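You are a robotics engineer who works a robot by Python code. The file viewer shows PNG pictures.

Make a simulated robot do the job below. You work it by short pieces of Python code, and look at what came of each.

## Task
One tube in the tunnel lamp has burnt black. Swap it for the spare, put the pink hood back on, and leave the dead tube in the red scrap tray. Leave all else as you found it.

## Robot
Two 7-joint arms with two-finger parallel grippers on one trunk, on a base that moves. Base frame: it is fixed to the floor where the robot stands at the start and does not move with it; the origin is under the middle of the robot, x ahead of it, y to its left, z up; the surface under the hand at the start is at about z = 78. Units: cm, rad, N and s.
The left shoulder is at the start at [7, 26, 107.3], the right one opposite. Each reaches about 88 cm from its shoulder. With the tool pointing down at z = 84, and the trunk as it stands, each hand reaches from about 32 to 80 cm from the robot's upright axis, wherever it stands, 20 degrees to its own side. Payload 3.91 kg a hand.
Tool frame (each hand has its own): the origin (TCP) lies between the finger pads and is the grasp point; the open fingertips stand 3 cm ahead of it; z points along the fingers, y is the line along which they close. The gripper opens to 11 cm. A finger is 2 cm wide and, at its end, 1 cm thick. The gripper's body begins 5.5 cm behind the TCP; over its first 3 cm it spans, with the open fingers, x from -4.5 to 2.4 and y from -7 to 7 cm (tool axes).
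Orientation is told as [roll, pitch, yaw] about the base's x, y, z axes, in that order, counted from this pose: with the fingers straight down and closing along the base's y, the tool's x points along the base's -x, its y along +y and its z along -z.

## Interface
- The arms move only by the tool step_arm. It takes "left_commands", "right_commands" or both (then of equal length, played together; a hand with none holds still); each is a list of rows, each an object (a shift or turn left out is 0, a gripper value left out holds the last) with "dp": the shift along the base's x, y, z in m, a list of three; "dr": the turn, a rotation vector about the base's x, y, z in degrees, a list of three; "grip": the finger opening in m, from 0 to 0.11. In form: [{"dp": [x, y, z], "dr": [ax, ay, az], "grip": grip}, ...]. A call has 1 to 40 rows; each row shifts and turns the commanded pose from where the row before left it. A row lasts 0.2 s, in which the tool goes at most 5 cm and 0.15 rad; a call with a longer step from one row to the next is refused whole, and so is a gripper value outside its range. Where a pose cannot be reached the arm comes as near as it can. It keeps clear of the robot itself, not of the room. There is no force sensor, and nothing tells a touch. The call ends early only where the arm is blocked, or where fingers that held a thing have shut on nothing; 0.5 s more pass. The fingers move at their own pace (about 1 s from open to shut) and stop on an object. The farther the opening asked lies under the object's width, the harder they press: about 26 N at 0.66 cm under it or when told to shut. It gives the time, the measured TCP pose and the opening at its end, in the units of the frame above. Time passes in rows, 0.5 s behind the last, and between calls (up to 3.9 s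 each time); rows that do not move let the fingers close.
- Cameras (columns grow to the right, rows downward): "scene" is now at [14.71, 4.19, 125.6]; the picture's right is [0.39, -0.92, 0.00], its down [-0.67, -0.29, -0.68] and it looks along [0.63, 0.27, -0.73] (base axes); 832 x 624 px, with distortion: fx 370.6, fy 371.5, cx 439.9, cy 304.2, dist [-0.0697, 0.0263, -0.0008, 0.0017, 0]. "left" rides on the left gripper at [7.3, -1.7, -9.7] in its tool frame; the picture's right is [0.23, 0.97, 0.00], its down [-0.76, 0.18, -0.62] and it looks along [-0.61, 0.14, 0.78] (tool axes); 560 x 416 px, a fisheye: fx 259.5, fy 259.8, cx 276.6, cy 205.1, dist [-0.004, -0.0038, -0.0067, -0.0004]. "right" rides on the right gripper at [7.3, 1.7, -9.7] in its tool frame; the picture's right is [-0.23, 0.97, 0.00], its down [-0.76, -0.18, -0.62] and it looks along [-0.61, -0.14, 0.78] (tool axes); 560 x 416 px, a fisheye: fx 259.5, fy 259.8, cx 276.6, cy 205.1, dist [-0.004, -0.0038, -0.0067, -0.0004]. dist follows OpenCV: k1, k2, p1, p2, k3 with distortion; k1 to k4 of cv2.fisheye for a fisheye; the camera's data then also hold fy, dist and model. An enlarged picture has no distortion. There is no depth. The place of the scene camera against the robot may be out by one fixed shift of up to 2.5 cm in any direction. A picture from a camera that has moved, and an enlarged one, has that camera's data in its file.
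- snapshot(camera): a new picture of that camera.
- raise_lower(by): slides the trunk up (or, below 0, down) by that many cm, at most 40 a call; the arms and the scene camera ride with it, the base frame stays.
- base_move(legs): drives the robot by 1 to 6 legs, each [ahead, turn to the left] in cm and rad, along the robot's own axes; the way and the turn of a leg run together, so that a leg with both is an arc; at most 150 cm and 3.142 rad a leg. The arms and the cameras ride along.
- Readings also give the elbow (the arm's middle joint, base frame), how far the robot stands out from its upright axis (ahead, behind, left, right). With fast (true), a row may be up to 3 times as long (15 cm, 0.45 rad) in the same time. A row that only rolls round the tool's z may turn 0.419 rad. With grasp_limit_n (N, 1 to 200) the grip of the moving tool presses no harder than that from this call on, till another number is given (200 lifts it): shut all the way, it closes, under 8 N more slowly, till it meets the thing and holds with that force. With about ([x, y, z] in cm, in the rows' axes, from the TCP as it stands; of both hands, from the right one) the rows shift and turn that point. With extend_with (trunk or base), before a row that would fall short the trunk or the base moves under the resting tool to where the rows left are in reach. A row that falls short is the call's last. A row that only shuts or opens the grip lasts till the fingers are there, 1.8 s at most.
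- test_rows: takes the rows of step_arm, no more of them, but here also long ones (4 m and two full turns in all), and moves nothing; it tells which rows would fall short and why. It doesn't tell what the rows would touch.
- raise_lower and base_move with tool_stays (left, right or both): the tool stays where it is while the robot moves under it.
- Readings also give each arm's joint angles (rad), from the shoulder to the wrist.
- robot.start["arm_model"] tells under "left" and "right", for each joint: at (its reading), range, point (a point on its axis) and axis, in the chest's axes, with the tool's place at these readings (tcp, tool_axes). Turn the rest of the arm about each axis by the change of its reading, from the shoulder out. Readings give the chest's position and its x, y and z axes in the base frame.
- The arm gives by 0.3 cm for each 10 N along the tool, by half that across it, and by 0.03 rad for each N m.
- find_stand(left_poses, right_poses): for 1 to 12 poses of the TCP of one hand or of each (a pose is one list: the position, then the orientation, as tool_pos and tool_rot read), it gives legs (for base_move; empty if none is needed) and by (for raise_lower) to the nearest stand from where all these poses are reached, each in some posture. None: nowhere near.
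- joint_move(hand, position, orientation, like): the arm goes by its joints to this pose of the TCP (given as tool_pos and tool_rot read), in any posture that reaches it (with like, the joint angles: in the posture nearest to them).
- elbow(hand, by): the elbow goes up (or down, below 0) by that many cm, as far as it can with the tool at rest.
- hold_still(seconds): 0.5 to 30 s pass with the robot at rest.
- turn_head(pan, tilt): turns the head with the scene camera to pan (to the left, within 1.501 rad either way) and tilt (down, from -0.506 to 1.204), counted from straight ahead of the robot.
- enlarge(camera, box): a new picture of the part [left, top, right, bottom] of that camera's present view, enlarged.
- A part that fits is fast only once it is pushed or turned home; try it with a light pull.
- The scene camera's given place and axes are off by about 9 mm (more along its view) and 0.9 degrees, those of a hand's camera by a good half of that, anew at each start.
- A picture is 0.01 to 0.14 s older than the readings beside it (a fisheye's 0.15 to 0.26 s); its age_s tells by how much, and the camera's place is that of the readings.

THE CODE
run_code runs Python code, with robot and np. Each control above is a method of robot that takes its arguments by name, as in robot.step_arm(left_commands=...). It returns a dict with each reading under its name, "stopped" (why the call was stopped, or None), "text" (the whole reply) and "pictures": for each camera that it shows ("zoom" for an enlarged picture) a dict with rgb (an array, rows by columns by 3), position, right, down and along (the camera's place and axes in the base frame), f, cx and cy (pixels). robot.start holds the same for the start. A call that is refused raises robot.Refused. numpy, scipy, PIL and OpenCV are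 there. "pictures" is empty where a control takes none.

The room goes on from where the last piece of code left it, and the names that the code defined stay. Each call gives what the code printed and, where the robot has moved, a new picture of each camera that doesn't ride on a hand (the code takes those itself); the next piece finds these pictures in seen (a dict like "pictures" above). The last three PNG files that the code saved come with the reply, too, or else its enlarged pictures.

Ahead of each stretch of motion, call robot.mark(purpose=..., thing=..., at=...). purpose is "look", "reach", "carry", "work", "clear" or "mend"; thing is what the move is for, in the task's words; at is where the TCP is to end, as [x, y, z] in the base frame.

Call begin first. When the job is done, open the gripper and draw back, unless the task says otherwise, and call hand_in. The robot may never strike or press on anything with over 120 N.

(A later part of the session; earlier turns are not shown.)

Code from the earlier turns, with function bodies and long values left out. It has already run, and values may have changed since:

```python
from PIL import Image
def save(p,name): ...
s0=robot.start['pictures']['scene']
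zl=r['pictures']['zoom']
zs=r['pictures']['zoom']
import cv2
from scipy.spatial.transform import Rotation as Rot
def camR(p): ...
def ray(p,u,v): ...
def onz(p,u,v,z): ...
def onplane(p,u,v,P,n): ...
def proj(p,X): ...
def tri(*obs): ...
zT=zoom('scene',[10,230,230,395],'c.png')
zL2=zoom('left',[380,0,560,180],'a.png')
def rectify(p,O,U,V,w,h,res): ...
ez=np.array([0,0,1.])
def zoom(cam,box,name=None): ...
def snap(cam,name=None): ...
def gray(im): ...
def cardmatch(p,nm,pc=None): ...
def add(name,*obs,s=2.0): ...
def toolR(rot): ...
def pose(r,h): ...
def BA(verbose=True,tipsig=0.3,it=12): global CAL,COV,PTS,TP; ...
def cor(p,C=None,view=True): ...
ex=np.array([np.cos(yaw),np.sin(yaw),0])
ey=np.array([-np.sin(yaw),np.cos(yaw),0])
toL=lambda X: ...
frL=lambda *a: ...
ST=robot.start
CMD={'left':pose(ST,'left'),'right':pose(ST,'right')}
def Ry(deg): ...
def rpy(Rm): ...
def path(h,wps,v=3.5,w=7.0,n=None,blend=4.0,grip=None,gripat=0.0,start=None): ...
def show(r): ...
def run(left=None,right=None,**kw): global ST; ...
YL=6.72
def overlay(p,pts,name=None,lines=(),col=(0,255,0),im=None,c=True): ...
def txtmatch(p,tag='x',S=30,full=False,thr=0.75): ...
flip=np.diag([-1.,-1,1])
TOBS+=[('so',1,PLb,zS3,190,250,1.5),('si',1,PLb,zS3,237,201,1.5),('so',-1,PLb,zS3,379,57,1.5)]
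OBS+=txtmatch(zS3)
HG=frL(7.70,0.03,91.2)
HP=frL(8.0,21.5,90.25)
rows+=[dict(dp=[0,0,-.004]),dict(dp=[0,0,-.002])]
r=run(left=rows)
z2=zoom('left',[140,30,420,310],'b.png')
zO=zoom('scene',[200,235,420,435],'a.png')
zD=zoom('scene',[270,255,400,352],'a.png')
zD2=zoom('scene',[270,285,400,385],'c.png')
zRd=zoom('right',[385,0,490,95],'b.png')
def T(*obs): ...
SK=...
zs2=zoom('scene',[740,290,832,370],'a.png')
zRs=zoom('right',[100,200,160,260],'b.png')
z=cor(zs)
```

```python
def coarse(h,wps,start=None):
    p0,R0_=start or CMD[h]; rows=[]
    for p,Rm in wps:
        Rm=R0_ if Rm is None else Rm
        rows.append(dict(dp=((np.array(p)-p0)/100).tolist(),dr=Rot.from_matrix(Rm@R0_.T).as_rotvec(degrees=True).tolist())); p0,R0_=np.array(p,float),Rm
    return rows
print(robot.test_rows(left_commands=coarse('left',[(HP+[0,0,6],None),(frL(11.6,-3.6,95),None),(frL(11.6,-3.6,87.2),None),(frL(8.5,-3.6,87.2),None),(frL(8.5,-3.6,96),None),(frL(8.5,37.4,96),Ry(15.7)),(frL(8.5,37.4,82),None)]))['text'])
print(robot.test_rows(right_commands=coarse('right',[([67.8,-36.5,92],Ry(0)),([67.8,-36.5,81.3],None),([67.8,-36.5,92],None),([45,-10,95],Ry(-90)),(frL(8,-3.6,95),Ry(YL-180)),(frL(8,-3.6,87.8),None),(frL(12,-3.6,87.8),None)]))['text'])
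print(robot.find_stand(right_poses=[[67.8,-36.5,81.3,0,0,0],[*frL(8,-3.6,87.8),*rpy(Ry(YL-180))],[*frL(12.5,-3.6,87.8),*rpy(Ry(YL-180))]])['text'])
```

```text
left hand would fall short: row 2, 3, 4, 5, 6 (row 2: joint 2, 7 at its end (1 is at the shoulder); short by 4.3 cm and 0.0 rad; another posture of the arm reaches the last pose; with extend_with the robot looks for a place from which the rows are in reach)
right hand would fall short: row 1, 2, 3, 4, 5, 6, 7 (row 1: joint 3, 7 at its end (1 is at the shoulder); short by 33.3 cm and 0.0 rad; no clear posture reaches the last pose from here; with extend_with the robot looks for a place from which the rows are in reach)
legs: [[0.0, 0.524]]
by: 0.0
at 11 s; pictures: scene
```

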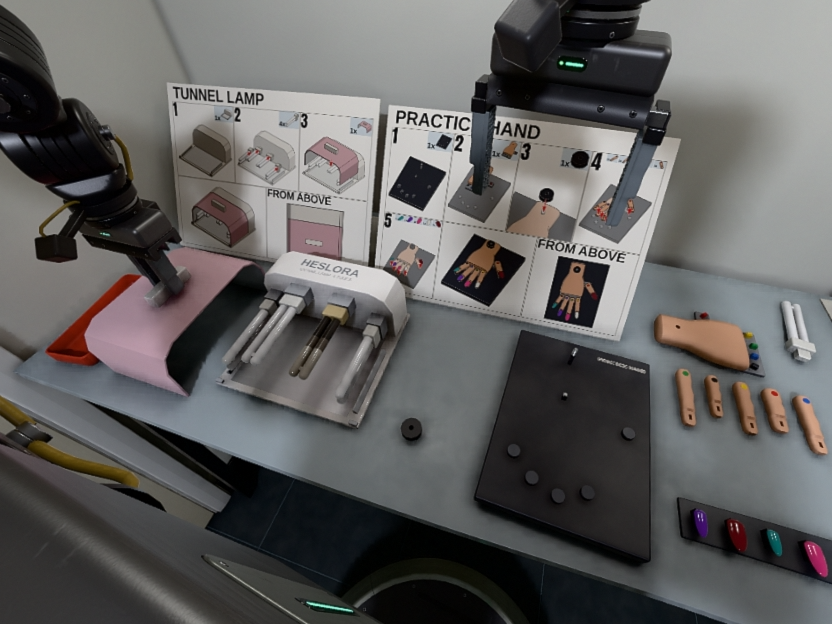

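```python
AM=robot.start['arm_model']
def rotm(a,t):
    a=np.array(a)/np.linalg.norm(a);K=np.array([[0,-a[2],a[1]],[a[2],0,-a[0]],[-a[1],a[0],0]]);return np.eye(3)+np.sin(t)*K+(1-np.cos(t))*K@K
def fk(h,q):
    m=AM[h];Rm=np.eye(3);t=np.zeros(3);pts=[];ax=[]
    for i in range(7):
        p=np.array(m['point'][i]);pts.append(Rm@p+t);ax.append(Rm@m['axis'][i])
        Ri=rotm(m['axis'][i],q[i]-m['at'][i]);t=t+Rm@(p-Ri@p);Rm=Rm@Ri
    return Rm@m['tcp']+t,Rm@np.array(m['tool_axes']).T,np.array(pts),np.array(ax)
def ik(h,P,Rm,q0,head=0,dz=0,xy=(0,0),it=60,center=0.0):
    B=rotm([0,0,1],head);P=B.T@(np.array(P)-[0.05+xy[0],0.02+xy[1],107.3+dz]);Rm=B.T@Rm
    lo,hi=np.array(AM[h]['range']).T;q=np.clip(np.array(q0,float),lo,hi)
    for k in range(it):
        p,Rc,pts,ax=fk(h,q);e=np.r_[(P-p)/30,cv2.Rodrigues(Rm@Rc.T)[0].ravel()]
        if np.linalg.norm(e)<1e-4 and (center==0 or k>it-12): break
        J=np.r_[np.cross(ax,p-pts).T/30,ax.T];free=np.ones(7)
        for _ in range(3):
            Jf=J*free;Ji=Jf.T@np.linalg.inv(Jf@Jf.T+1e-3*np.eye(6));d=Ji@e
            if center and k<it-12:
                u=(2*q-lo-hi)/(hi-lo); d=d+(np.eye(7)-Ji@Jf)@(-center*u**7*free)
            bad=((q<=lo)&(d<0))|((q>=hi)&(d>0))
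            if not bad.any(): break
            free[bad]=0
        q=np.clip(q+d*min(1,0.5/max(np.abs(d).max(),1e-9)),lo,hi)
    return q,np.linalg.norm(e),np.minimum(q-lo,hi-q).min(),B@pts[3]+[0.05+xy[0],0.02+xy[1],107.3+dz]
rng=np.random.default_rng(0)
def sols(h,P,Rm,n=25,**kw):
    lo,hi=np.array(AM[h]['range']).T;out=[]
    for i in range(n):
        q,e,m,el=ik(h,P,Rm,rng.uniform(lo,hi),center=0.3,**kw)
        if e<2e-3: out.append((m,q,el))
    out.sort(key=lambda a:-a[0]);res=[]
    for o in out:
        if all(np.abs(o[1]-r_[1]).max()>1.0 for r_ in res): res.append(o)
    return res
def pr(tag,s):
    print(tag)
    for m,q,el in s: print('    m',round(m,2),q.round(2),el.round(0))
for dz in (0,-10,10):
    for y in (YL,YL-180): pr(f'left dead dz{dz} yaw{y}',sols('left',frL(10,-3.6,87.2),Ry(y),dz=dz))
for y in (0,180): pr(f'right spare yaw{y}',sols('right',[67.8,-36.5,81.3],Ry(y)))
for hd in (0,0.3,0.52):
    for y in (YL,YL-180): pr(f'right sock head{hd} yaw{y}',sols('right',frL(12,-3.6,87.8),Ry(y),head=hd))
```

```text
left dead dz0 yaw6.72
left dead dz0 yaw-173.28
    m 0.11 [-0.83  2.44  0.75  2.4  -0.99  0.17  0.06] [ 31.  49. 126.]
    m 0.11 [ 2.12  0.81 -2.07  2.41 -1.24  0.18  0.08] [ 32.  52. 121.]
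    m 0.0 [ 2.33 -0.4   2.43  2.4   0.75  0.15 -0.06] [ 34.  13. 130.]
left dead dz-10 yaw6.72
left dead dz-10 yaw-173.28
    m 0.16 [-0.59  2.41  0.85  2.36 -1.1   0.49  0.03] [ 25.  50. 121.]
    m 0.15 [ 2.41  0.8  -2.06  2.36 -1.28  0.5   0.04] [ 27.  51. 117.]
    m 0.0 [ 2.64 -0.4   2.46  2.35  0.7   0.48 -0.03] [ 26.  13. 127.]
left dead dz10 yaw6.72
left dead dz10 yaw-173.28
    m 0.18 [ 1.79  0.81 -2.06  2.33 -1.23 -0.11  0.01] [ 35.  52. 122.]
    m 0.06 [-1.09  2.51  0.62  2.33 -0.84 -0.12  0.01] [ 36.  47. 130.]
    m 0.0 [ 2.   -0.4   2.42  2.33  0.82 -0.12 -0.02] [ 40.  13. 130.]
right spare yaw0
    m 0.16 [ 1.72  0.33 -2.18  0.69 -1.31  0.51  1.95] [ 43. -36. 111.]
    m 0.15 [ 1.7   0.    2.12  0.68  1.31  0.51 -2.29] [ 45. -29. 111.]
right spare yaw180
    m 0.21 [1.73 0.   2.18 0.73 1.25 0.55 0.8 ] [ 45. -29. 111.]
    m 0.18 [ 1.72  0.34 -2.2   0.7  -1.29  0.53 -1.17] [ 43. -36. 111.]
right sock head0 yaw6.72
right sock head0 yaw-173.28
right sock head0.3 yaw6.72
right sock head0.3 yaw-173.28
right sock head0.52 yaw6.72
    m 0.18 [ 2.05 -0.22 -2.08  1.46 -1.    0.53 -2.6 ] [ 42.   7. 123.]
right sock head0.52 yaw-173.28
    m 0.2 [ 1.98 -0.2  -1.97  1.42 -1.15  0.47  0.47] [ 43.   7. 121.]
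at 11 s; pictures: none, as the robot has not moved
```

```python
qL=np.array(ST['left_joint angles']); qR=np.array(ST['right_joint angles'])
def best(h,P,Rm,q0,**kw):
    b=(-1,None,None)
    for q7 in (-2.5,0,2.5):
        q=q0.copy();q[6]=q7;q,e,m,el=ik(h,P,Rm,q,center=0.3,**kw)
        if e<2e-3 and m>b[0]: b=(m,q,el)
    return b
LP=dict(dead7=(frL(11.6,-3.6,87.2),YL),dead7up=(frL(8.5,-3.6,96),YL),dead187=(frL(11.6,-3.6,87.2),YL-180),dead187up=(frL(8.5,-3.6,96),YL-180),tray=(frL(8.5,37.4,82),16),park=(HP,YL),home=(HG,YL-90),homeup=(HG+[0,0,12],YL-90))
RP=dict(spare=([67.8,-36.5,81.3],180),sock=(frL(12,-3.6,87.8),YL),sockup=(frL(8,-3.6,93),YL))
for hd in (0,0.35,0.45,0.52,0.62):
    for dz in (-10,0,8):
        s=''
        for h,PP,q0 in (('left',LP,qL),('right',RP,qR)):
            for k,(P,y) in PP.items():
                m,q,el=best(h,P,Ry(y),q0,head=hd,dz=dz); s+=f' {k}:{m:.2f}'+(f'({q[6]:.1f})' if m>=0 else '')
        print(hd,dz,s)
print([onz(cor(s0),u,v,25).round(0) for u,v in [(345,590),(420,558),(490,578),(530,620)]])
```

```text
0 -10  dead7:-1.00 dead7up:-1.00 dead187:0.14(-0.0) dead187up:0.13(-0.0) tray:0.42(1.9) park:0.27(2.2) home:0.13(1.5) homeup:0.07(1.2) spare:0.14(-1.2) sock:-1.00 sockup:-1.00
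0 0  dead7:-1.00 dead7up:-1.00 dead187:0.13(0.0) dead187up:0.09(0.1) tray:0.53(1.9) park:0.40(2.3) home:0.04(1.6) homeup:0.17(1.5) spare:0.18(-1.2) sock:-1.00 sockup:-1.00
0 8  dead7:-1.00 dead7up:0.00(-3.0) dead187:0.07(-0.0) dead187up:0.05(0.1) tray:0.53(1.9) park:0.41(2.3) home:0.05(1.6) homeup:0.06(1.6) spare:0.23(-1.2) sock:-1.00 sockup:-1.00
0.35 -10  dead7:-1.00 dead7up:-1.00 dead187:-1.00 dead187up:-1.00 tray:0.17(1.9) park:0.10(2.2) home:-1.00 homeup:-1.00 spare:0.03(-1.0) sock:-1.00 sockup:-1.00
0.35 0  dead7:-1.00 dead7up:-1.00 dead187:-1.00 dead187up:-1.00 tray:0.14(2.1) park:0.17(2.3) home:-1.00 homeup:-1.00 spare:0.13(-1.0) sock:-1.00 sockup:-1.00
0.35 8  dead7:-1.00 dead7up:-1.00 dead187:-1.00 dead187up:-1.00 tray:0.00(2.3) park:0.16(2.3) home:-1.00 homeup:-1.00 spare:0.22(-1.0) sock:-1.00 sockup:-1.00
0.45 -10  dead7:-1.00 dead7up:-1.00 dead187:-1.00 dead187up:-1.00 tray:0.03(1.9) park:0.00(2.1) home:-1.00 homeup:-1.00 spare:0.00(-1.0) sock:0.08(-2.6) sockup:0.08(-2.5)
0.45 0  dead7:-1.00 dead7up:-1.00 dead187:-1.00 dead187up:-1.00 tray:0.03(2.0) park:0.05(2.2) home:-1.00 homeup:-1.00 spare:0.07(-1.0) sock:0.08(-2.6) sockup:0.09(-2.5)
0.45 8  dead7:-1.00 dead7up:-1.00 dead187:-1.00 dead187up:-1.00 tray:-1.00 park:0.04(2.3) home:-1.00 homeup:-1.00 spare:0.20(-1.0) sock:0.07(-2.7) sockup:0.07(-2.6)
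0.52 -10  dead7:-1.00 dead7up:-1.00 dead187:-1.00 dead187up:-1.00 tray:-1.00 park:-1.00 home:-1.00 homeup:-1.00 spare:-1.00 sock:0.17(-2.6) sockup:0.17(-2.5)
0.52 0  dead7:-1.00 dead7up:-1.00 dead187:-1.00 dead187up:-1.00 tray:-1.00 park:0.00(2.2) home:-1.00 homeup:-1.00 spare:0.01(-1.0) sock:0.18(-2.6) sockup:0.17(-2.5)
0.52 8  dead7:-1.00 dead7up:-1.00 dead187:-1.00 dead187up:-1.00 tray:-1.00 park:-1.00 home:-1.00 homeup:-1.00 spare:0.18(-1.0) sock:0.17(-2.6) sockup:0.16(-2.5)
0.62 -10  dead7:-1.00 dead7up:-1.00 dead187:-1.00 dead187up:-1.00 tray:-1.00 park:-1.00 home:-1.00 homeup:-1.00 spare:-1.00 sock:0.31(-2.5) sockup:0.29(-2.5)
0.62 0  dead7:-1.00 dead7up:-1.00 dead187:-1.00 dead187up:-1.00 tray:-1.00 park:-1.00 home:-1.00 homeup:-1.00 spare:-1.00 sock:0.31(-2.5) sockup:0.30(-2.4)
0.62 8  dead7:-1.00 dead7up:-1.00 dead187:-1.00 dead187up:-1.00 tray:-1.00 park:-1.00 home:-1.00 homeup:-1.00 spare:0.17(-1.0) sock:0.30(-2.6) sockup:0.28(-2.4)
[array([12., 25., 25.]), array([24., 12., 25.]), array([27., -4., 25.]), array([ 23., -14.,  25.])]
at 11 s; pictures: none, as the robot has not moved
```

```python
for pit in (-25,-15,15,25,35):
    Rm=rotm(ey,np.radians(pit))@Ry(YL); s=''
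    for P in (frL(11.6,-3.6,87.2),frL(8.5,-3.6,87.2),frL(8.5,-3.6,96)):
        m,q,el=best('left',P,Rm,qL); s+=f' {m:.2f} {None if q is None else q.round(1)}'
    print(pit,Rm[:,2].round(2),s)
w=[(HP+[0,0,6],None),(frL(10,9,96),Ry(YL-90)),(frL(11.6,-3.6,95),Ry(YL-180)),(frL(11.6,-3.6,87.2),None),(frL(8.5,-3.6,87.2),None),(frL(8.5,-3.6,96),None),(frL(8.5,37.4,96),Ry(15.7-180)),(frL(8.5,37.4,82),None),(frL(8.5,37.4,95),None),(HP+[0,0,5],Ry(YL-180)),(HP,None),(HP+[0,0,12],None),(HG+[0,0,12],Ry(YL-270)),(HG,None)]
print(robot.test_rows(left_commands=coarse('left',w))['text'])
```

```text
-25 [ 0.42  0.05 -0.91]  -1.00 None -1.00 None -1.00 None
-15 [ 0.26  0.03 -0.97]  0.00 [-0.7  2.6  0.5  2.5 -0.8 -0.2 -3. ] -1.00 None -1.00 None
15 [-0.26 -0.03 -0.97]  0.00 [-1.   2.4  1.   2.1 -1.2  0.5  3. ] -1.00 None -1.00 None
25 [-0.42 -0.05 -0.91]  0.06 [-1.   2.5  0.8  2.  -1.1  0.7  2.9] 0.00 [-1.   2.5  0.8  2.1 -1.1  0.6  3. ] 0.04 [-0.8  2.5  0.8  2.1 -1.2  0.9  3. ]
35 [-0.57 -0.07 -0.82]  0.00 [-1.   2.6  0.8  1.9 -1.2  0.9  2.8] 0.04 [-1.   2.5  0.8  2.  -1.1  0.8  2.9] 0.03 [-0.8  2.5  0.8  2.  -1.2  1.   2.8]
every row is in reach
at 11 s; pictures: scene
```

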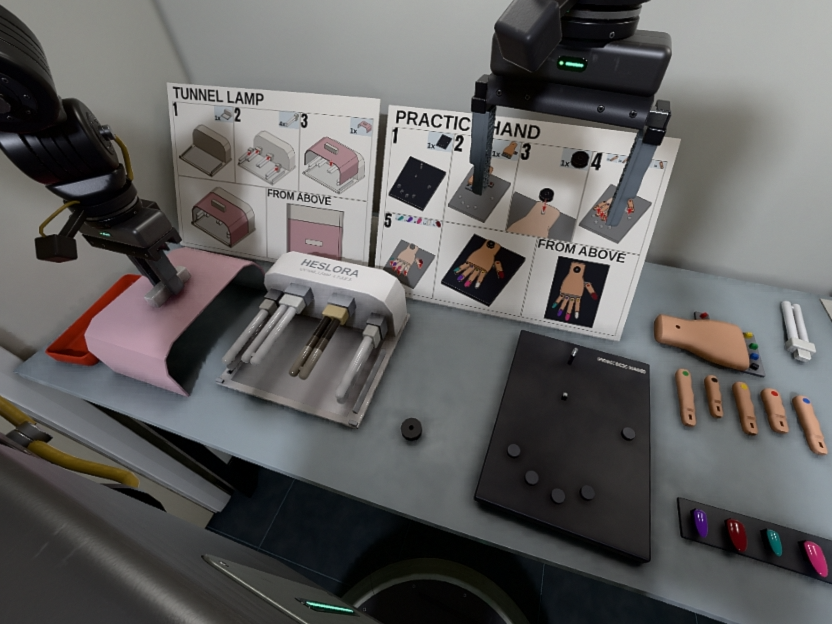

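```python
DG=frL(11.6,-3.6,87.2)
robot.mark(purpose='clear',thing='pink hood',at=(HP+[0,0,5]).tolist())
r=run(left=[dict(grip=0.052)])
zHp2=zoom('left',[140,30,420,310]); PLp=pose(r,'left')
robot.mark(purpose='reach',thing='dead tube',at=DG.tolist())
rows=path('left',[(HP+[0,0,6],None),(frL(10,9,96.2),Ry(YL-90)),(frL(11.6,-3.6,95.5),Ry(YL-180)),(frL(11.6,-3.6,91.5),None)],v=3.5,w=7.5,blend=2.0)
print(len(rows))
r=run(left=rows)
PL2=pose(r,'left'); zL4=zoom('left',[140,30,420,310],'a.png'); zS4=zoom('scene',[250,230,420,357],'b.png'); zL4t=zoom('left',[170,0,400,130],'c.png')
```

```text
t 12.4 stopped None chest [0.03, 0.0, 107.32] base [0.41, 0.14, 0.002]
left [33.57, 54.6, 90.29] [0.0, 0.003, 0.123] g 5.15 L [ 8.11 21.47 90.29] err [ 0.11 -0.02  0.04] q [-0.079, 2.096, -0.147, 2.112, -1.098, 0.328, 2.295] elb [11.58, 59.21, 125.43]
right [45.31, 5.97, 109.97] [-0.002, -0.001, 0.002] g 10.98 L [ 14.07 -28.2  109.97] err [-0.02 -0.02  0.01] q [2.548, -0.197, -2.056, 1.428, -0.976, 1.04, -3.004] elb [28.78, -15.92, 136.61]
29
t 18.5 stopped None chest [0.04, 0.01, 107.26] base [0.41, 0.14, 0.002]
left [40.09, 30.19, 91.52] [-0.001, 0.002, -3.02] g 5.15 L [11.72 -3.54 91.52] err [0.12 0.08 0.02] q [-0.744, 2.429, 0.803, 2.335, -1.049, 0.319, 0.019] elb [28.91, 49.17, 127.68]
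right [45.33, 5.97, 109.97] [-0.002, -0.001, 0.002] g 10.98 L [ 14.09 -28.2  109.97] err [ 0.   -0.02  0.01] q [2.548, -0.197, -2.056, 1.426, -0.976, 1.042, -3.005] elb [28.65, -16.04, 136.58]
at 19 s; pictures: scene, a.png, b.png, c.png
```

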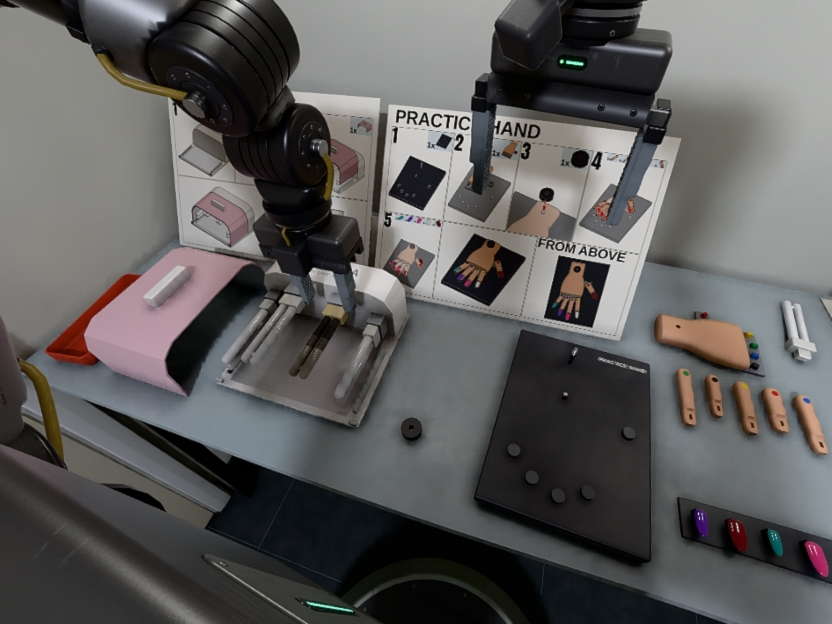

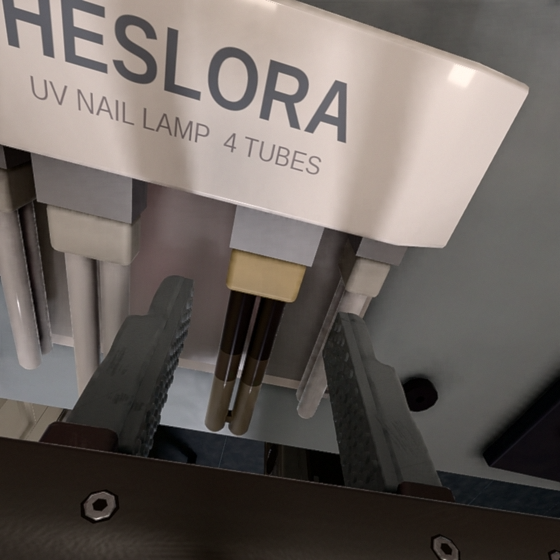

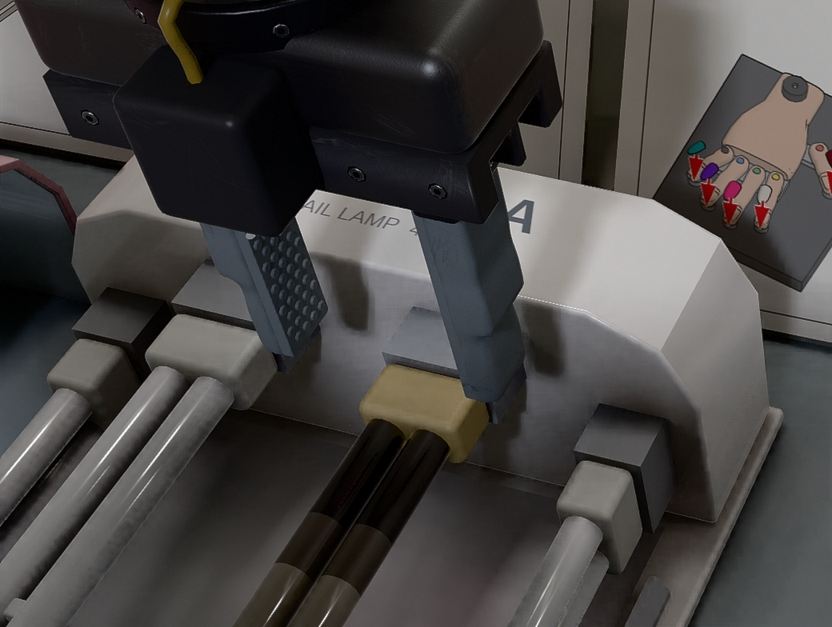

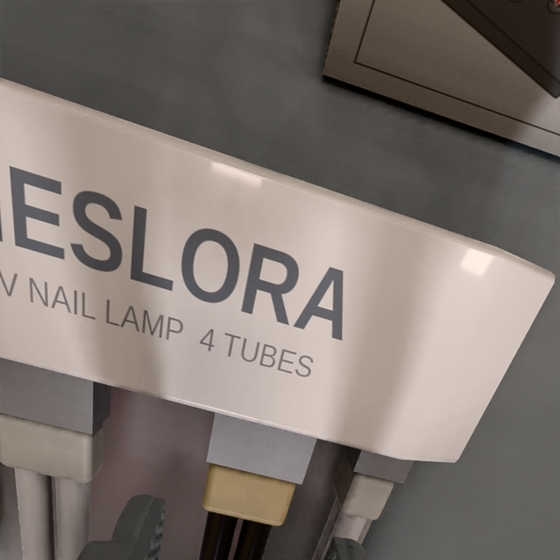

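```python
print(txtmatch(zL4,full=True))
OBS+=txtmatch(zL4)+txtmatch(zD)+txtmatch(zRd)
for k,(a,b) in SK.items():
    if k[0]!='c': add(k,(zD,*a),(zRd,*b),s=1.5)
add('sFL',(zL4,229,247),(zL4t,207,461),s=1.2); add('sFR',(zL4,312,266),(zL4t,302,484),s=1.2); add('nFR',(zL4,133,224),(zL4t,93,434),s=1.2)
add('sFL',(zS4,383,352),s=1.2); add('sBL',(zS4,415,306),s=1.2); add('nFL',(zS4,172,302),s=1.2)
add('disc',(zl,753,576),(zL4,421,395),s=1.5)
add('hb2',(zl,708,123),(zD,810,153),(zS4,721,237),(zL4,529,88),s=2)
PLb2=(PL2[0],PL2[1]@flip)
TOBS+=[('so',1,PLb2,zS4,89,116,1.5),('si',-1,PLb2,zS4,357,173,1.5),('so',-1,PLb2,zS4,437,190,1.5)]
BA()
for k,v in PTS.items():
    if k[0] in 'snb' or k[1]=='x': print(k,toL(v))
SV=(frL(16,0,86.6),-ey,-ex,7.2,8,0.02)
Image.fromarray(np.hstack([rectify(cor(p),*SV)[0] for p in (zD,zRd,zL4)])).save('a.png')
```

```text
[(2, np.float32(-0.054), np.float32(-0.239)), (3, np.float32(-0.066), np.float32(-0.158)), (4, np.float32(-0.059), np.float32(-0.1)), (5, np.float32(-0.032), np.float32(-0.357)), (6, np.float32(-0.033), np.float32(-0.238)), (7, np.float32(-0.019), np.float32(-0.124))]
3 rms [0.15, 0.16, 0.09, 0.23, 0.15, 0.1, 0.2, 0.12, 0.43, 0.37, 0.38, 0.43, 0.22, 0.24, 0.13, 0.38, 0.54, 0.82, 0.45, 0.46]
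tool [0.9 1.1 0.7 0.7 1.  0.8 0.4 0.3 0.6 0.3 0.1 0.2 1.  0.5 0.3 0.6 0.2 0.7
 0.7 0.4 0.4 0.8 0.7 0.8 0.7 0.5 0.2 0.7 1.1 0.4 0.5 0.3 0.9 0.9 0.9]
scene [ 0.146  0.01  -0.085] [-1.168  0.078 -0.152]
left [ 0.376 -0.25   0.321] [ 0.139 -0.01  -0.477]
right [-0.085 -0.167 -0.506] [-0.111 -0.062  0.18 ]
shift [ 0.208 -0.961  0.133] []
[ 2.337  2.544  4.612 -6.596  0.964  5.587  2.821] sd [0.037 0.018 0.03  0.197 0.037 0.031 0.198] pt sd [0.081 0.074 0.225]
bFR [ -0.105 -11.524  79.062]
bBR [ 20.157 -11.562  79.051]
bFL [-0.154 11.413 79.007]
seamR2 [15.003 -9.911 86.821]
cx_0 [18.416  4.055 88.   ]
cx_1 [18.416  1.927 88.002]
cx_2 [18.417 -0.334 88.006]
cx_3 [18.415 -2.323 88.005]
cx_4 [18.295 -4.195 88.001]
cx_5 [16.905  3.411 88.006]
cx_6 [16.911 -0.082 88.009]
cx_7 [16.925 -3.57  88.   ]
sBL [14.914 -2.002 86.75 ]
sBR [15.104 -5.246 86.537]
sFR [13.151 -5.218 86.505]
sFL [13.13  -1.834 86.491]
sFRb [12.926 -5.319 84.604]
nBL [14.984  5.238 86.643]
nBR [15.067  1.913 86.606]
nFR [13.13   1.902 86.525]
nFL [13.167  5.41  86.435]
at 19 s; pictures: a.png
```

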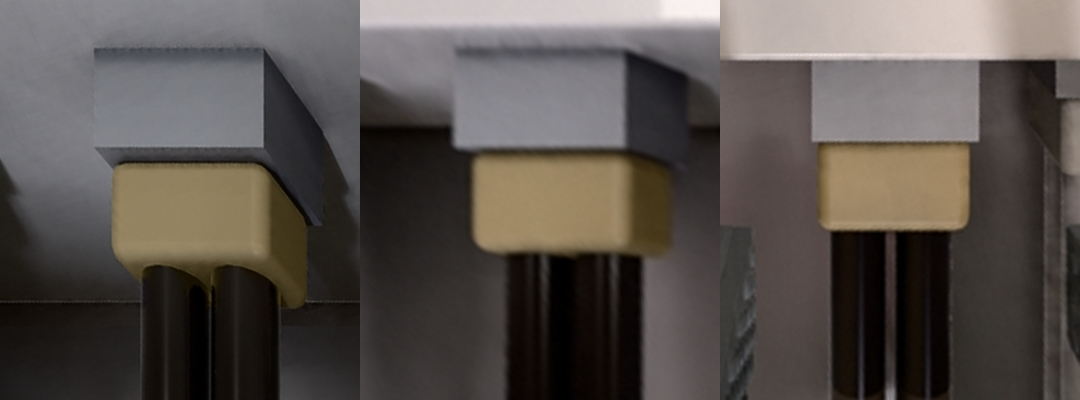

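```python
DG=frL(11.55,-3.6,87.25)
robot.mark(purpose='reach',thing='dead tube',at=DG.tolist())
r=run(left=path('left',[(DG,None)],n=5,grip=4.6)+[dict(grip=0.0)])
DEADHOME=pose(r,'left'); zLg=zoom('left',[190,80,370,260],'c.png'); zSg1=zoom('scene',[200,235,420,435])
robot.mark(purpose='work',thing='dead tube',at=(DG-ex*3).tolist())
r=run(left=path('left',[(DG-ex*0.8,None)],n=4))
z=zoom('scene',[200,235,420,435],'a.png'); z2=zoom('left',[190,80,370,260],'b.png')
def shift(p,q,box):
    x0,y0,x1,y1=box; a=gray(np.asarray(p['rgb']).astype(np.uint8)); b=gray(np.asarray(q['rgb']).astype(np.uint8))
    e=lambda g:cv2.GaussianBlur(np.hypot(cv2.Sobel(g,cv2.CV_32F,1,0),cv2.Sobel(g,cv2.CV_32F,0,1)),(0,0),1)
    S=20; s=cv2.matchTemplate(e(b)[y0-S:y1+S,x0-S:x1+S],e(a)[y0:y1,x0:x1],cv2.TM_CCOEFF_NORMED); _,mx,_,(u,v)=cv2.minMaxLoc(s); return u-S,v-S,round(mx,2)
print('lamp',shift(zO,z,(480,480,620,604)),shift(zO,z,(110,380,270,490)),'disc',shift(zO,z,(690,550,780,604)))
```

```text
t 20.6 stopped None chest [0.04, 0.05, 107.25] base [0.41, 0.14, 0.002]
left [39.82, 30.13, 87.21] [-0.003, 0.002, -3.02] g 3.11 L [11.45 -3.56 87.21] err [-0.1   0.02 -0.04] q [-0.848, 2.44, 0.766, 2.346, -1.007, 0.188, 0.028] elb [31.23, 48.58, 125.84]
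right [45.33, 6.02, 109.95] [-0.004, -0.001, 0.002] g 10.98 L [ 14.1  -28.15 109.95] err [ 0.    0.03 -0.01] q [2.548, -0.197, -2.056, 1.426, -0.976, 1.042, -3.005] elb [28.65, -16.04, 136.58]
t 21.7 stopped None chest [0.06, 0.04, 107.26] base [0.41, 0.14, 0.002]
left [39.1, 29.99, 87.28] [-0.003, 0.002, -3.018] g 3.11 L [10.72 -3.62 87.28] err [-0.03 -0.02  0.03] q [-0.843, 2.436, 0.766, 2.374, -1.004, 0.178, 0.051] elb [31.04, 48.76, 125.42]
right [45.35, 6.0, 109.95] [-0.002, -0.001, 0.002] g 10.98 L [ 14.12 -28.17 109.95] err [ 0.02  0.01 -0.01] q [2.548, -0.197, -2.056, 1.426, -0.976, 1.042, -3.005] elb [28.65, -16.04, 136.58]
lamp (0, 0, 0.93) (-1, -1, 0.95) disc (0, 0, 0.97)
at 22 s; pictures: scene, c.png, a.png, b.png
```

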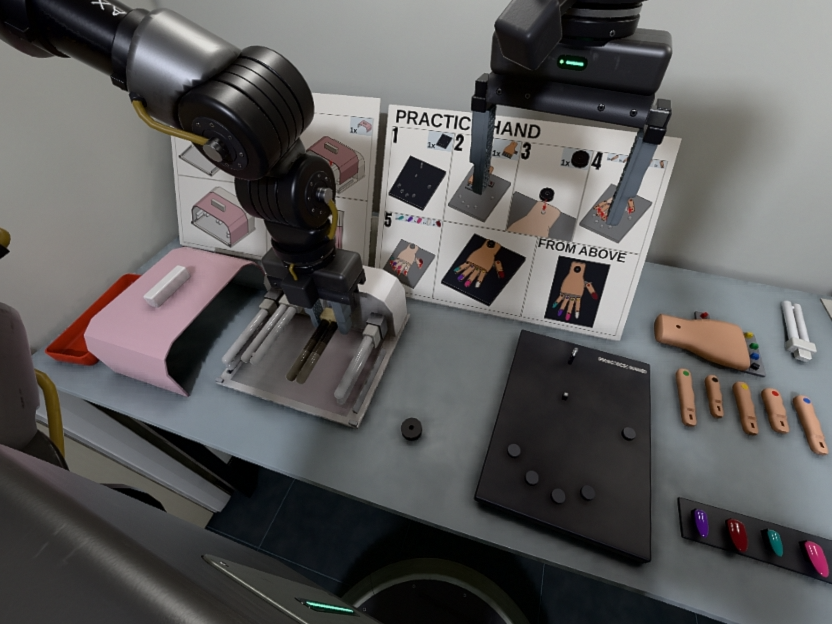

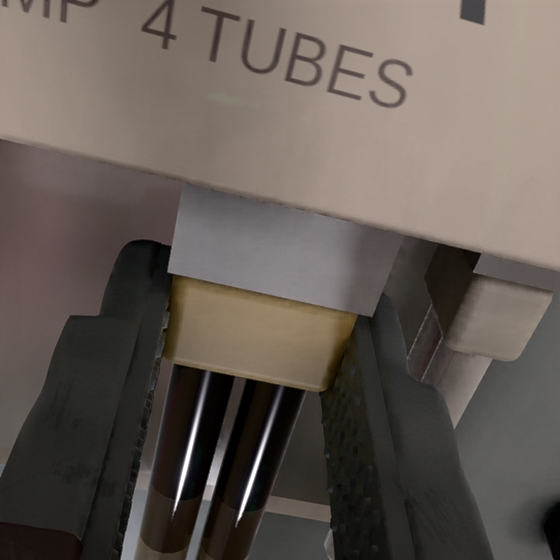

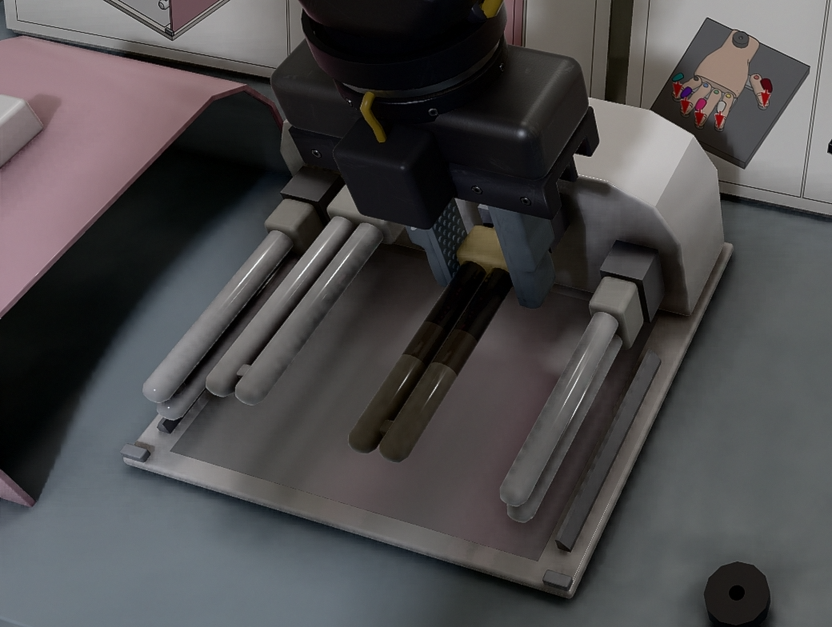

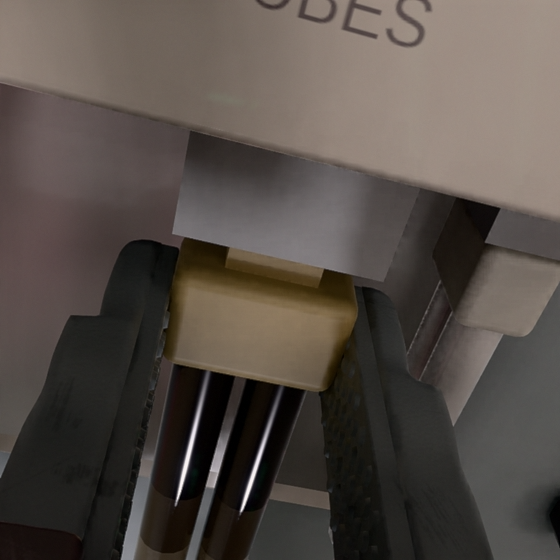

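```python
tc=np.mean([toL(PTS[f'tray{i}']) for i in range(4)],0); print(tc)
TG=frL(tc[0]+3.46,tc[1]+0.54,81.5)
r=run(left=path('left',[(DG-ex*2.7,None)],n=4)[:0]+path('left',[(DG-ex*3.3,None),(frL(8.25,-3.6,88.5),None)],n=6,blend=0.6)) if False else None
robot.mark(purpose='carry',thing='dead tube',at=TG.tolist())
pull=[dict(dp=(-ex*d/100).tolist()) for d in (0.3,0.5,0.6,0.6)]
st=(CMD['left'][0]-ex*2.0,CMD['left'][1])
rows=pull+path('left',[(frL(8.0,-3.6,88.5),None),(frL(8.2,-3.6,96),None),(TG+[0,0,14.5],Ry(15.6-180)),(TG+[0,0,5],None)],start=st,blend=4,v=4)
print(len(rows),robot.test_rows(left_commands=rows)['text'])
r=run(left=rows)
PL3=pose(r,'left'); zL5=zoom('left',[140,30,420,310],'a.png'); zS5=zoom('scene',[10,230,230,395],'b.png'); zK=zoom('scene',[290,270,400,352],'c.png')
```

```text
[ 4.745 36.925 80.636]
21 every row is in reach
t 26.4 stopped None chest [0.03, 0.02, 107.3] base [0.41, 0.14, 0.002]
left [31.78, 70.5, 86.55] [0.003, -0.001, -2.868] g 3.11 L [ 8.19 37.47 86.55] err [-0.02  0.    0.05] q [-0.086, 2.009, -0.424, 1.588, -1.047, 0.431, -1.241] elb [11.06, 60.83, 121.78]
right [45.32, 5.99, 109.96] [-0.002, -0.001, 0.002] g 10.98 L [ 14.09 -28.18 109.96] err [-0.01  0.    0.  ] q [2.548, -0.197, -2.056, 1.428, -0.976, 1.04, -3.004] elb [28.84, -16.05, 137.25]
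at 26 s; pictures: scene, a.png, b.png, c.png
```

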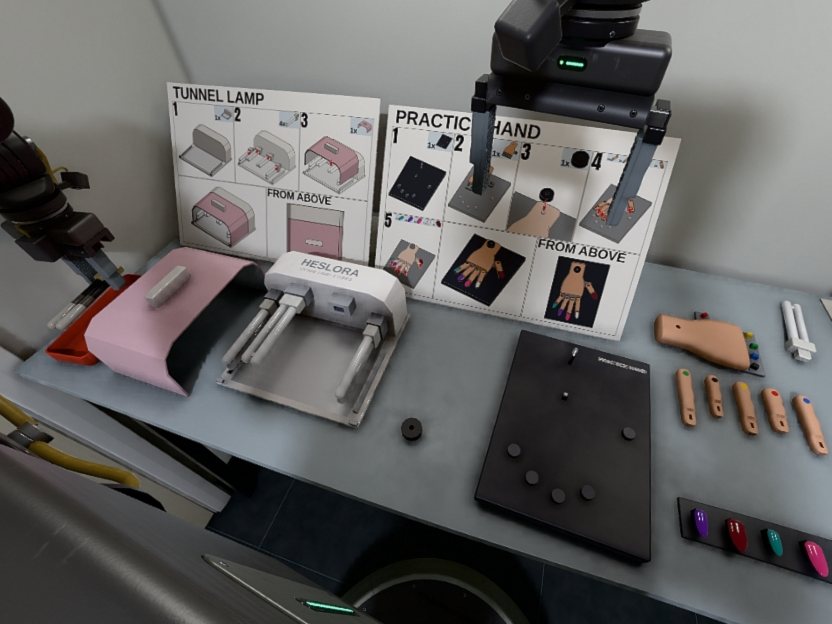

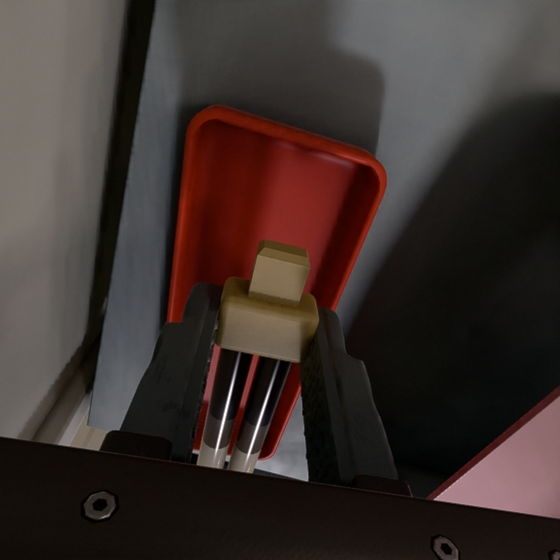

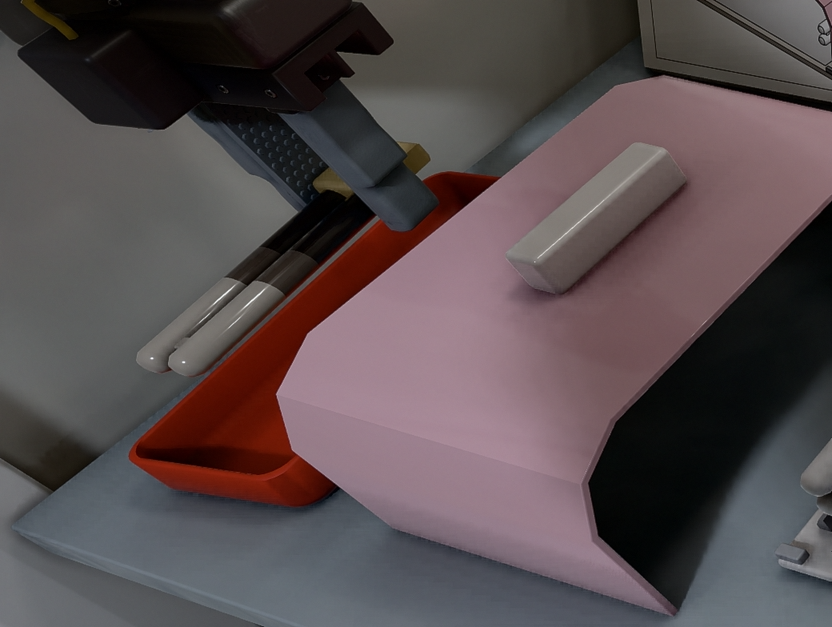

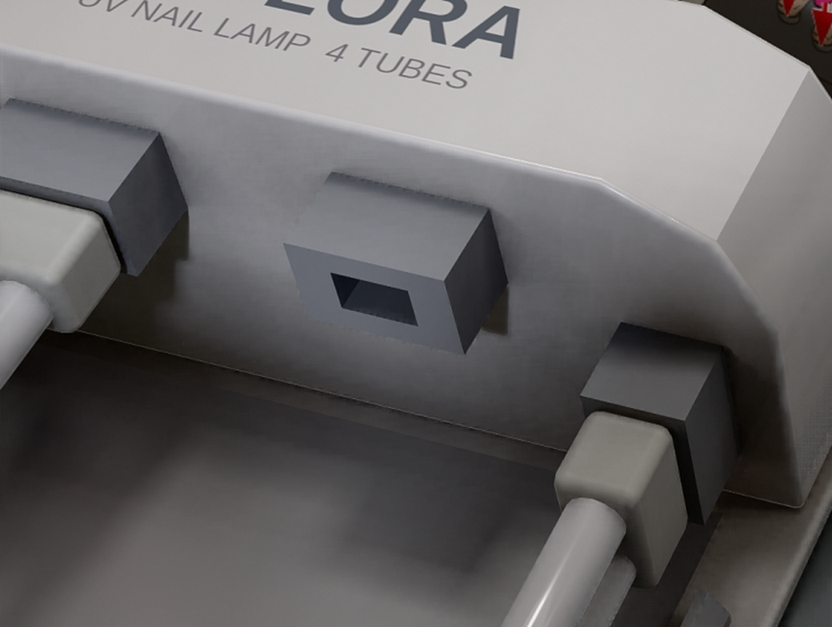

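```python
P,Rm=PL3; tl=lambda X:(np.array(X)-P)@Rm
for uv in [(186,135),(215,104),(365,152),(387,185),(168,320),(280,445),(255,459)]: print(uv,tl(onz(cor(zL5),*uv,80.6)))
print('plug',[tl(onplane(cor(zL5),*uv,P+Rm@[0,0,1.25],Rm[:,2])) for uv in [(250,289),(299,300),(257,254),(310,267)]],[tl(onplane(cor(zL5),*uv,P+Rm@[0,0,1.4],Rm[:,2])) for uv in [(264,240),(306,249)]])
print('tips',[tl(onplane(cor(zS5),*uv,P+Rm@[0,0,1.7],Rm[:,2])) for uv in [(154,358),(187,361)]])
print('floor',T((zL5,207,122),(zT,444,180)))
for uv in [(284,242),(444,279),(465,354),(304,316),(331,272),(408,290),(418,327),(341,308)]: print(uv,toL(onplane(cor(zK),*uv,frL(13.1,0,0),ex)))
print(txtmatch(zoom('scene',[270,235,400,332]),full=True))
print('table z', T((zL5,89,424),(zT,13,528),(zL2,378,170)))
zR3=zoom('right',[25,190,175,345],'a.png')
```

```text
(186, 135) [ 4.692 -3.878  5.934]
(215, 104) [ 5.808 -3.026  5.935]
(365, 152) [5.65  2.357 5.951]
(387, 185) [4.824 3.571 5.956]
(168, 320) [-3.041 -3.982  5.941]
(280, 445) [-10.57    3.376   5.971]
(255, 459) [-12.289   2.156   5.969]
plug [array([ 1.846, -0.803,  1.25 ]), array([1.835, 0.762, 1.25 ]), array([ 2.984, -0.828,  1.25 ]), array([2.962, 0.774, 1.25 ])] [array([ 3.375, -0.713,  1.4  ]), array([3.403, 0.529, 1.4  ])]
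tips [array([-9.922, -0.718,  1.7  ]), array([-9.883,  0.727,  1.7  ])]
floor (array([12.817, 41.48 , 80.057]), [0.04, 0.04])
(284, 242) [13.1   -1.881 86.579]
(444, 279) [13.1   -5.264 86.604]
(465, 354) [13.1   -5.273 84.389]
(304, 316) [13.1   -1.766 84.359]
(331, 272) [13.1   -2.743 85.989]
(408, 290) [13.1   -4.384 85.999]
(418, 327) [13.1   -4.366 84.898]
(341, 308) [13.1   -2.707 84.914]
[(0, np.float32(-0.175), np.float32(-0.152)), (1, np.float32(-0.172), np.float32(-0.15)), (2, np.float32(-0.168), np.float32(-0.149)), (3, np.float32(-0.168), np.float32(-0.145)), (4, np.float32(-0.164), np.float32(-0.143)), (5, np.float32(-0.173), np.float32(-0.15)), (6, np.float32(-0.169), np.float32(-0.146)), (7, np.float32(-0.163), np.float32(-0.143))]
table z (array([-7.864, 44.216, 77.826]), [0.06, 0.08, 0.11])
at 26 s; pictures: a.png
```

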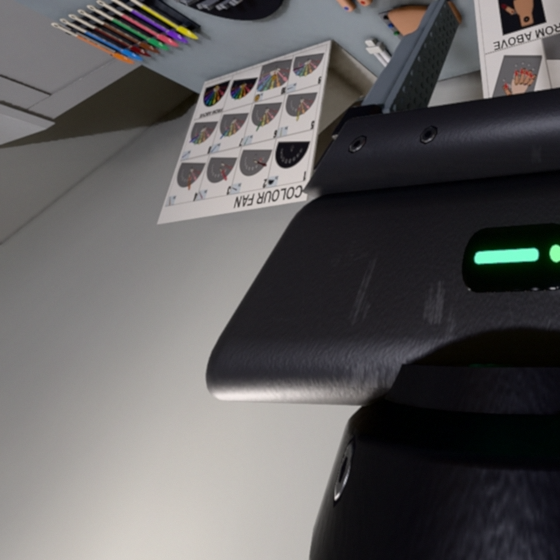

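```python
for P in ([33.5,54.6,96],[33,58,96],[31,58,96],[29,58,96],[29,54,96],[27,56,96]):
    print(P,[round(best('left',P,Ry(YL-180),qL,head=hd,dz=0)[0],2) for hd in (0,0.45,0.5,0.55)])
TG=TG+ey*0.15; TG[2]=81.3
robot.mark(purpose='carry',thing='dead tube',at=TG.tolist())
r=run(left=path('left',[(TG,None)],n=6)+[dict(grip=0.040)])
zoom('left',[140,30,420,310],'a.png'); zoom('scene',[10,230,230,395],'b.png');
```

```text
[33.5, 54.6, 96] [np.float64(0.33), np.float64(0.02), np.float64(0.0), -1]
[33, 58, 96] [np.float64(0.33), np.float64(0.03), np.float64(0.0), -1]
[31, 58, 96] [np.float64(0.32), np.float64(0.07), np.float64(0.02), np.float64(0.0)]
[29, 58, 96] [np.float64(0.32), np.float64(0.11), np.float64(0.06), np.float64(0.0)]
[29, 54, 96] [np.float64(0.29), np.float64(0.1), np.float64(0.05), np.float64(0.0)]
[27, 56, 96] [np.float64(0.31), np.float64(0.14), np.float64(0.09), np.float64(0.04)]
t 28.4 stopped None chest [0.03, 0.03, 107.3] base [0.41, 0.14, 0.002]
left [31.85, 70.8, 81.32] [0.003, -0.003, -2.868] g 3.99 L [ 8.29 37.76 81.32] err [0.07 0.15 0.02] q [-0.183, 1.923, -0.386, 1.559, -0.997, 0.356, -1.243] elb [11.98, 61.81, 118.35]
right [45.32, 5.99, 109.96] [-0.002, -0.001, 0.002] g 10.98 L [ 14.09 -28.18 109.96] err [-0.01  0.    0.  ] q [2.548, -0.197, -2.056, 1.428, -0.976, 1.04, -3.004] elb [28.84, -16.05, 137.25]
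at 28 s; pictures: scene, a.png, b.png
```

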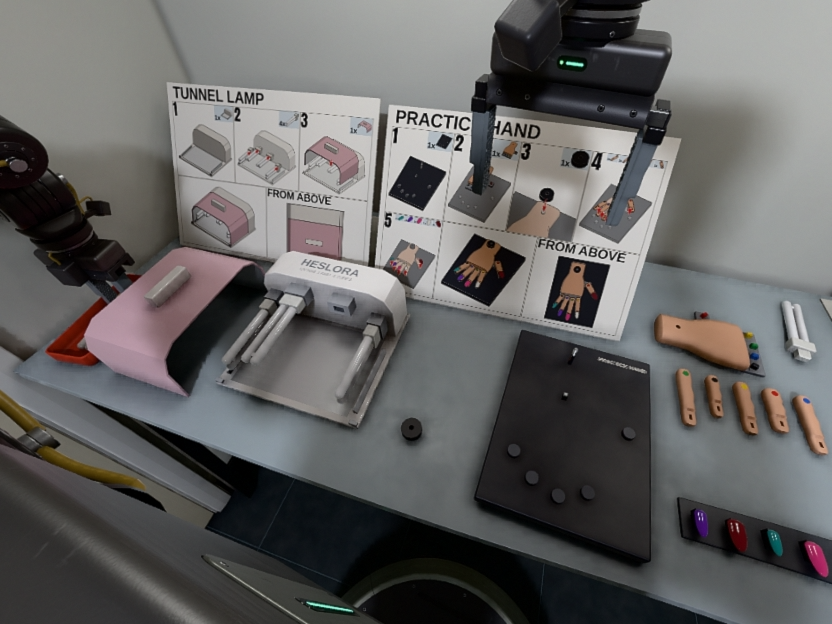

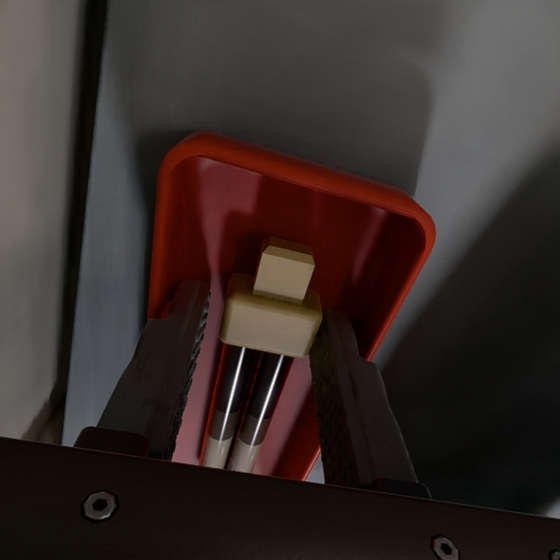

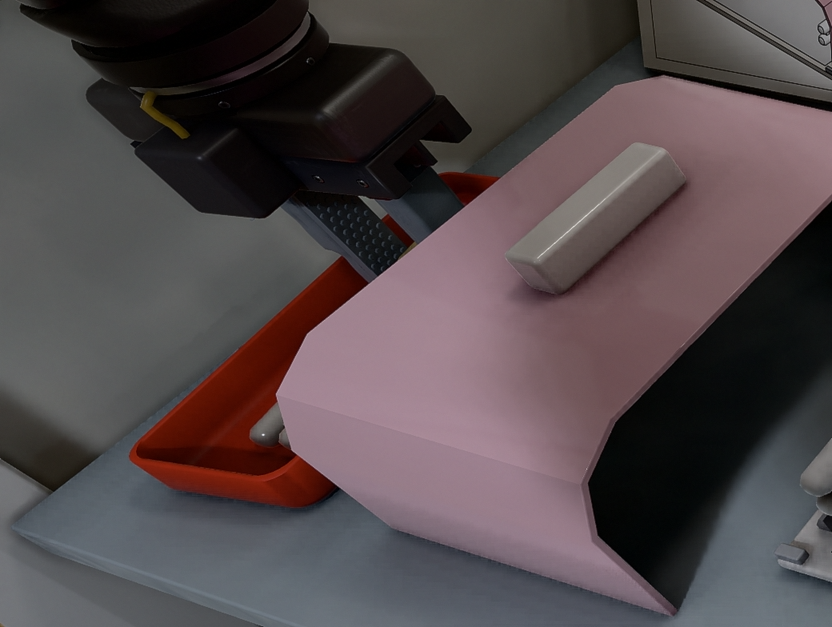

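```python
def TB(*obs): return tri(*[(cor(p),u,v) for p,u,v in obs])
print('plug TL',TB((zs2,530,519),(zRs,272,205)),'TR',TB((zs2,620,533),(zRs,231,217)),'root L',TB((zs2,513,456),(zRs,297,239)),'root R',TB((zs2,608,485),(zRs,254,246)))
print('cap',TB((zs2,466,371),(zRs,336,278)),TB((zs2,645,422),(zRs,263,290)))
print('support',onz(cor(zRs),20,200,78.1),onz(cor(zRs),310,445,78.1),onz(cor(zs2),683,70,78.1),onz(cor(zs2),832,335,78.1))
print('card3 bottom',onz(cor(zR3),331,40,78.1),onz(cor(zR3),205,79,78.1))
A=onz(cor(zRs),20,200,78.1);B=onz(cor(zRs),310,445,78.1); n=np.cross(B-A,ez)
print('card3 top',onplane(cor(zR3),307,201,A,n))
print('card2 corner',onz(cor(s0),620,340,78.1),onplane(cor(s0),681,138,onz(cor(s0),620,340,78.1),ey))
print('back edge',onz(cor(zs2),600,20,78.1))
zoom('right',[30,190,140,340],'a.png');
```

```text
plug TL (array([ 65.573, -36.336,  79.235]), [0.03, 0.03]) TR (array([ 65.411, -37.521,  79.691]), [0.04, 0.04]) root L (array([ 66.938, -36.145,  79.529]), [0.05, 0.05]) root R (array([ 66.846, -37.728,  79.566]), [0.07, 0.07])
cap (array([ 68.388, -35.247,  80.157]), [0.1, 0.1]) (array([ 68.612, -38.502,  79.852]), [0.05, 0.05])
support [ 64.153 -46.018  78.1  ] [ 78.19  -44.348  78.1  ] [ 82.986 -43.372  78.1  ] [ 74.939 -44.309  78.1  ]
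card3 bottom [ 64.19  -46.395  78.1  ] [ 68.413 -88.181  78.1  ]
card3 top [ 79.308 -44.215 104.777]
card2 corner [58.695 -9.909 78.1  ] [ 75.365  -7.944 103.82 ]
back edge [ 84.142 -41.975  78.1  ]
at 28 s; pictures: a.png
```

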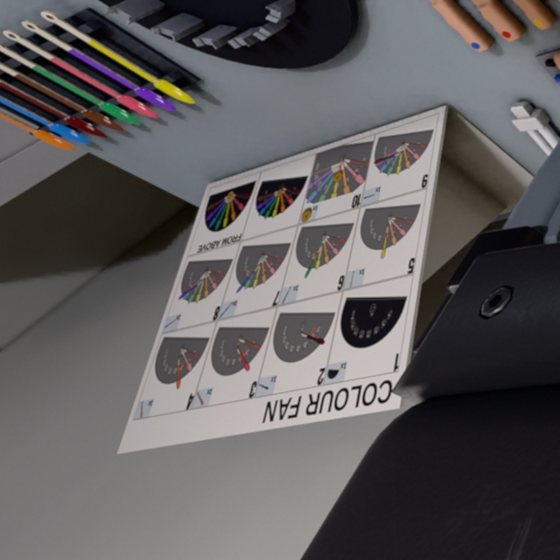

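```python
SG=np.array([68.3,-36.95,81.2])
rr=path('right',[([56,-17,102.5],Ry(-91)),([66.5,-36.6,94],Ry(-181)),(SG+[0,0,5],Ry(-182))],v=4,w=8,blend=4,grip=5.4)
LW=np.array([28.,56.5,96])
ll=path('left',[(TG+[0,0,14.7],None),(LW,Ry(YL-180))],v=3,blend=3.5,grip=4.5,gripat=0.5)
print(len(rr),len(ll)); ll+=[dict(dp=[0,0,0])]*(len(rr)-len(ll))
t=robot.test_rows(left_commands=ll,right_commands=rr); print(t['text'])
if t['text'].startswith('every'):
    robot.mark(purpose='reach',thing='spare tube',at=SG.tolist())
    r=run(left=ll,right=rr)
    PR1=pose(r,'right'); zR5=zoom('right',[140,20,420,300],'a.png'); zR6=zoom('right',[200,60,360,220],'b.png'); zS6=zoom('scene',[690,220,832,380],'c.png')
```

```text
27 12
every row is in reach
t 34.3 stopped None chest [0.02, -0.01, 107.29] base [0.41, 0.14, 0.002]
left [28.07, 56.38, 96.13] [0.0, -0.002, -3.022] g 4.5 L [ 2.85 23.88 96.13] err [ 0.07 -0.12  0.13] q [0.25, 2.211, -0.368, 2.159, -1.154, 0.473, -0.962] elb [4.28, 56.98, 128.92]
right [68.27, -37.1, 86.04] [0.006, -0.001, 3.1] g 5.38 L [ 31.84 -73.66  86.04] err [-0.03 -0.15 -0.16] q [1.833, 0.295, -2.4, 0.714, -1.239, 0.719, -1.096] elb [43.13, -34.86, 114.57]
at 34 s; pictures: scene, a.png, b.png, c.png
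```

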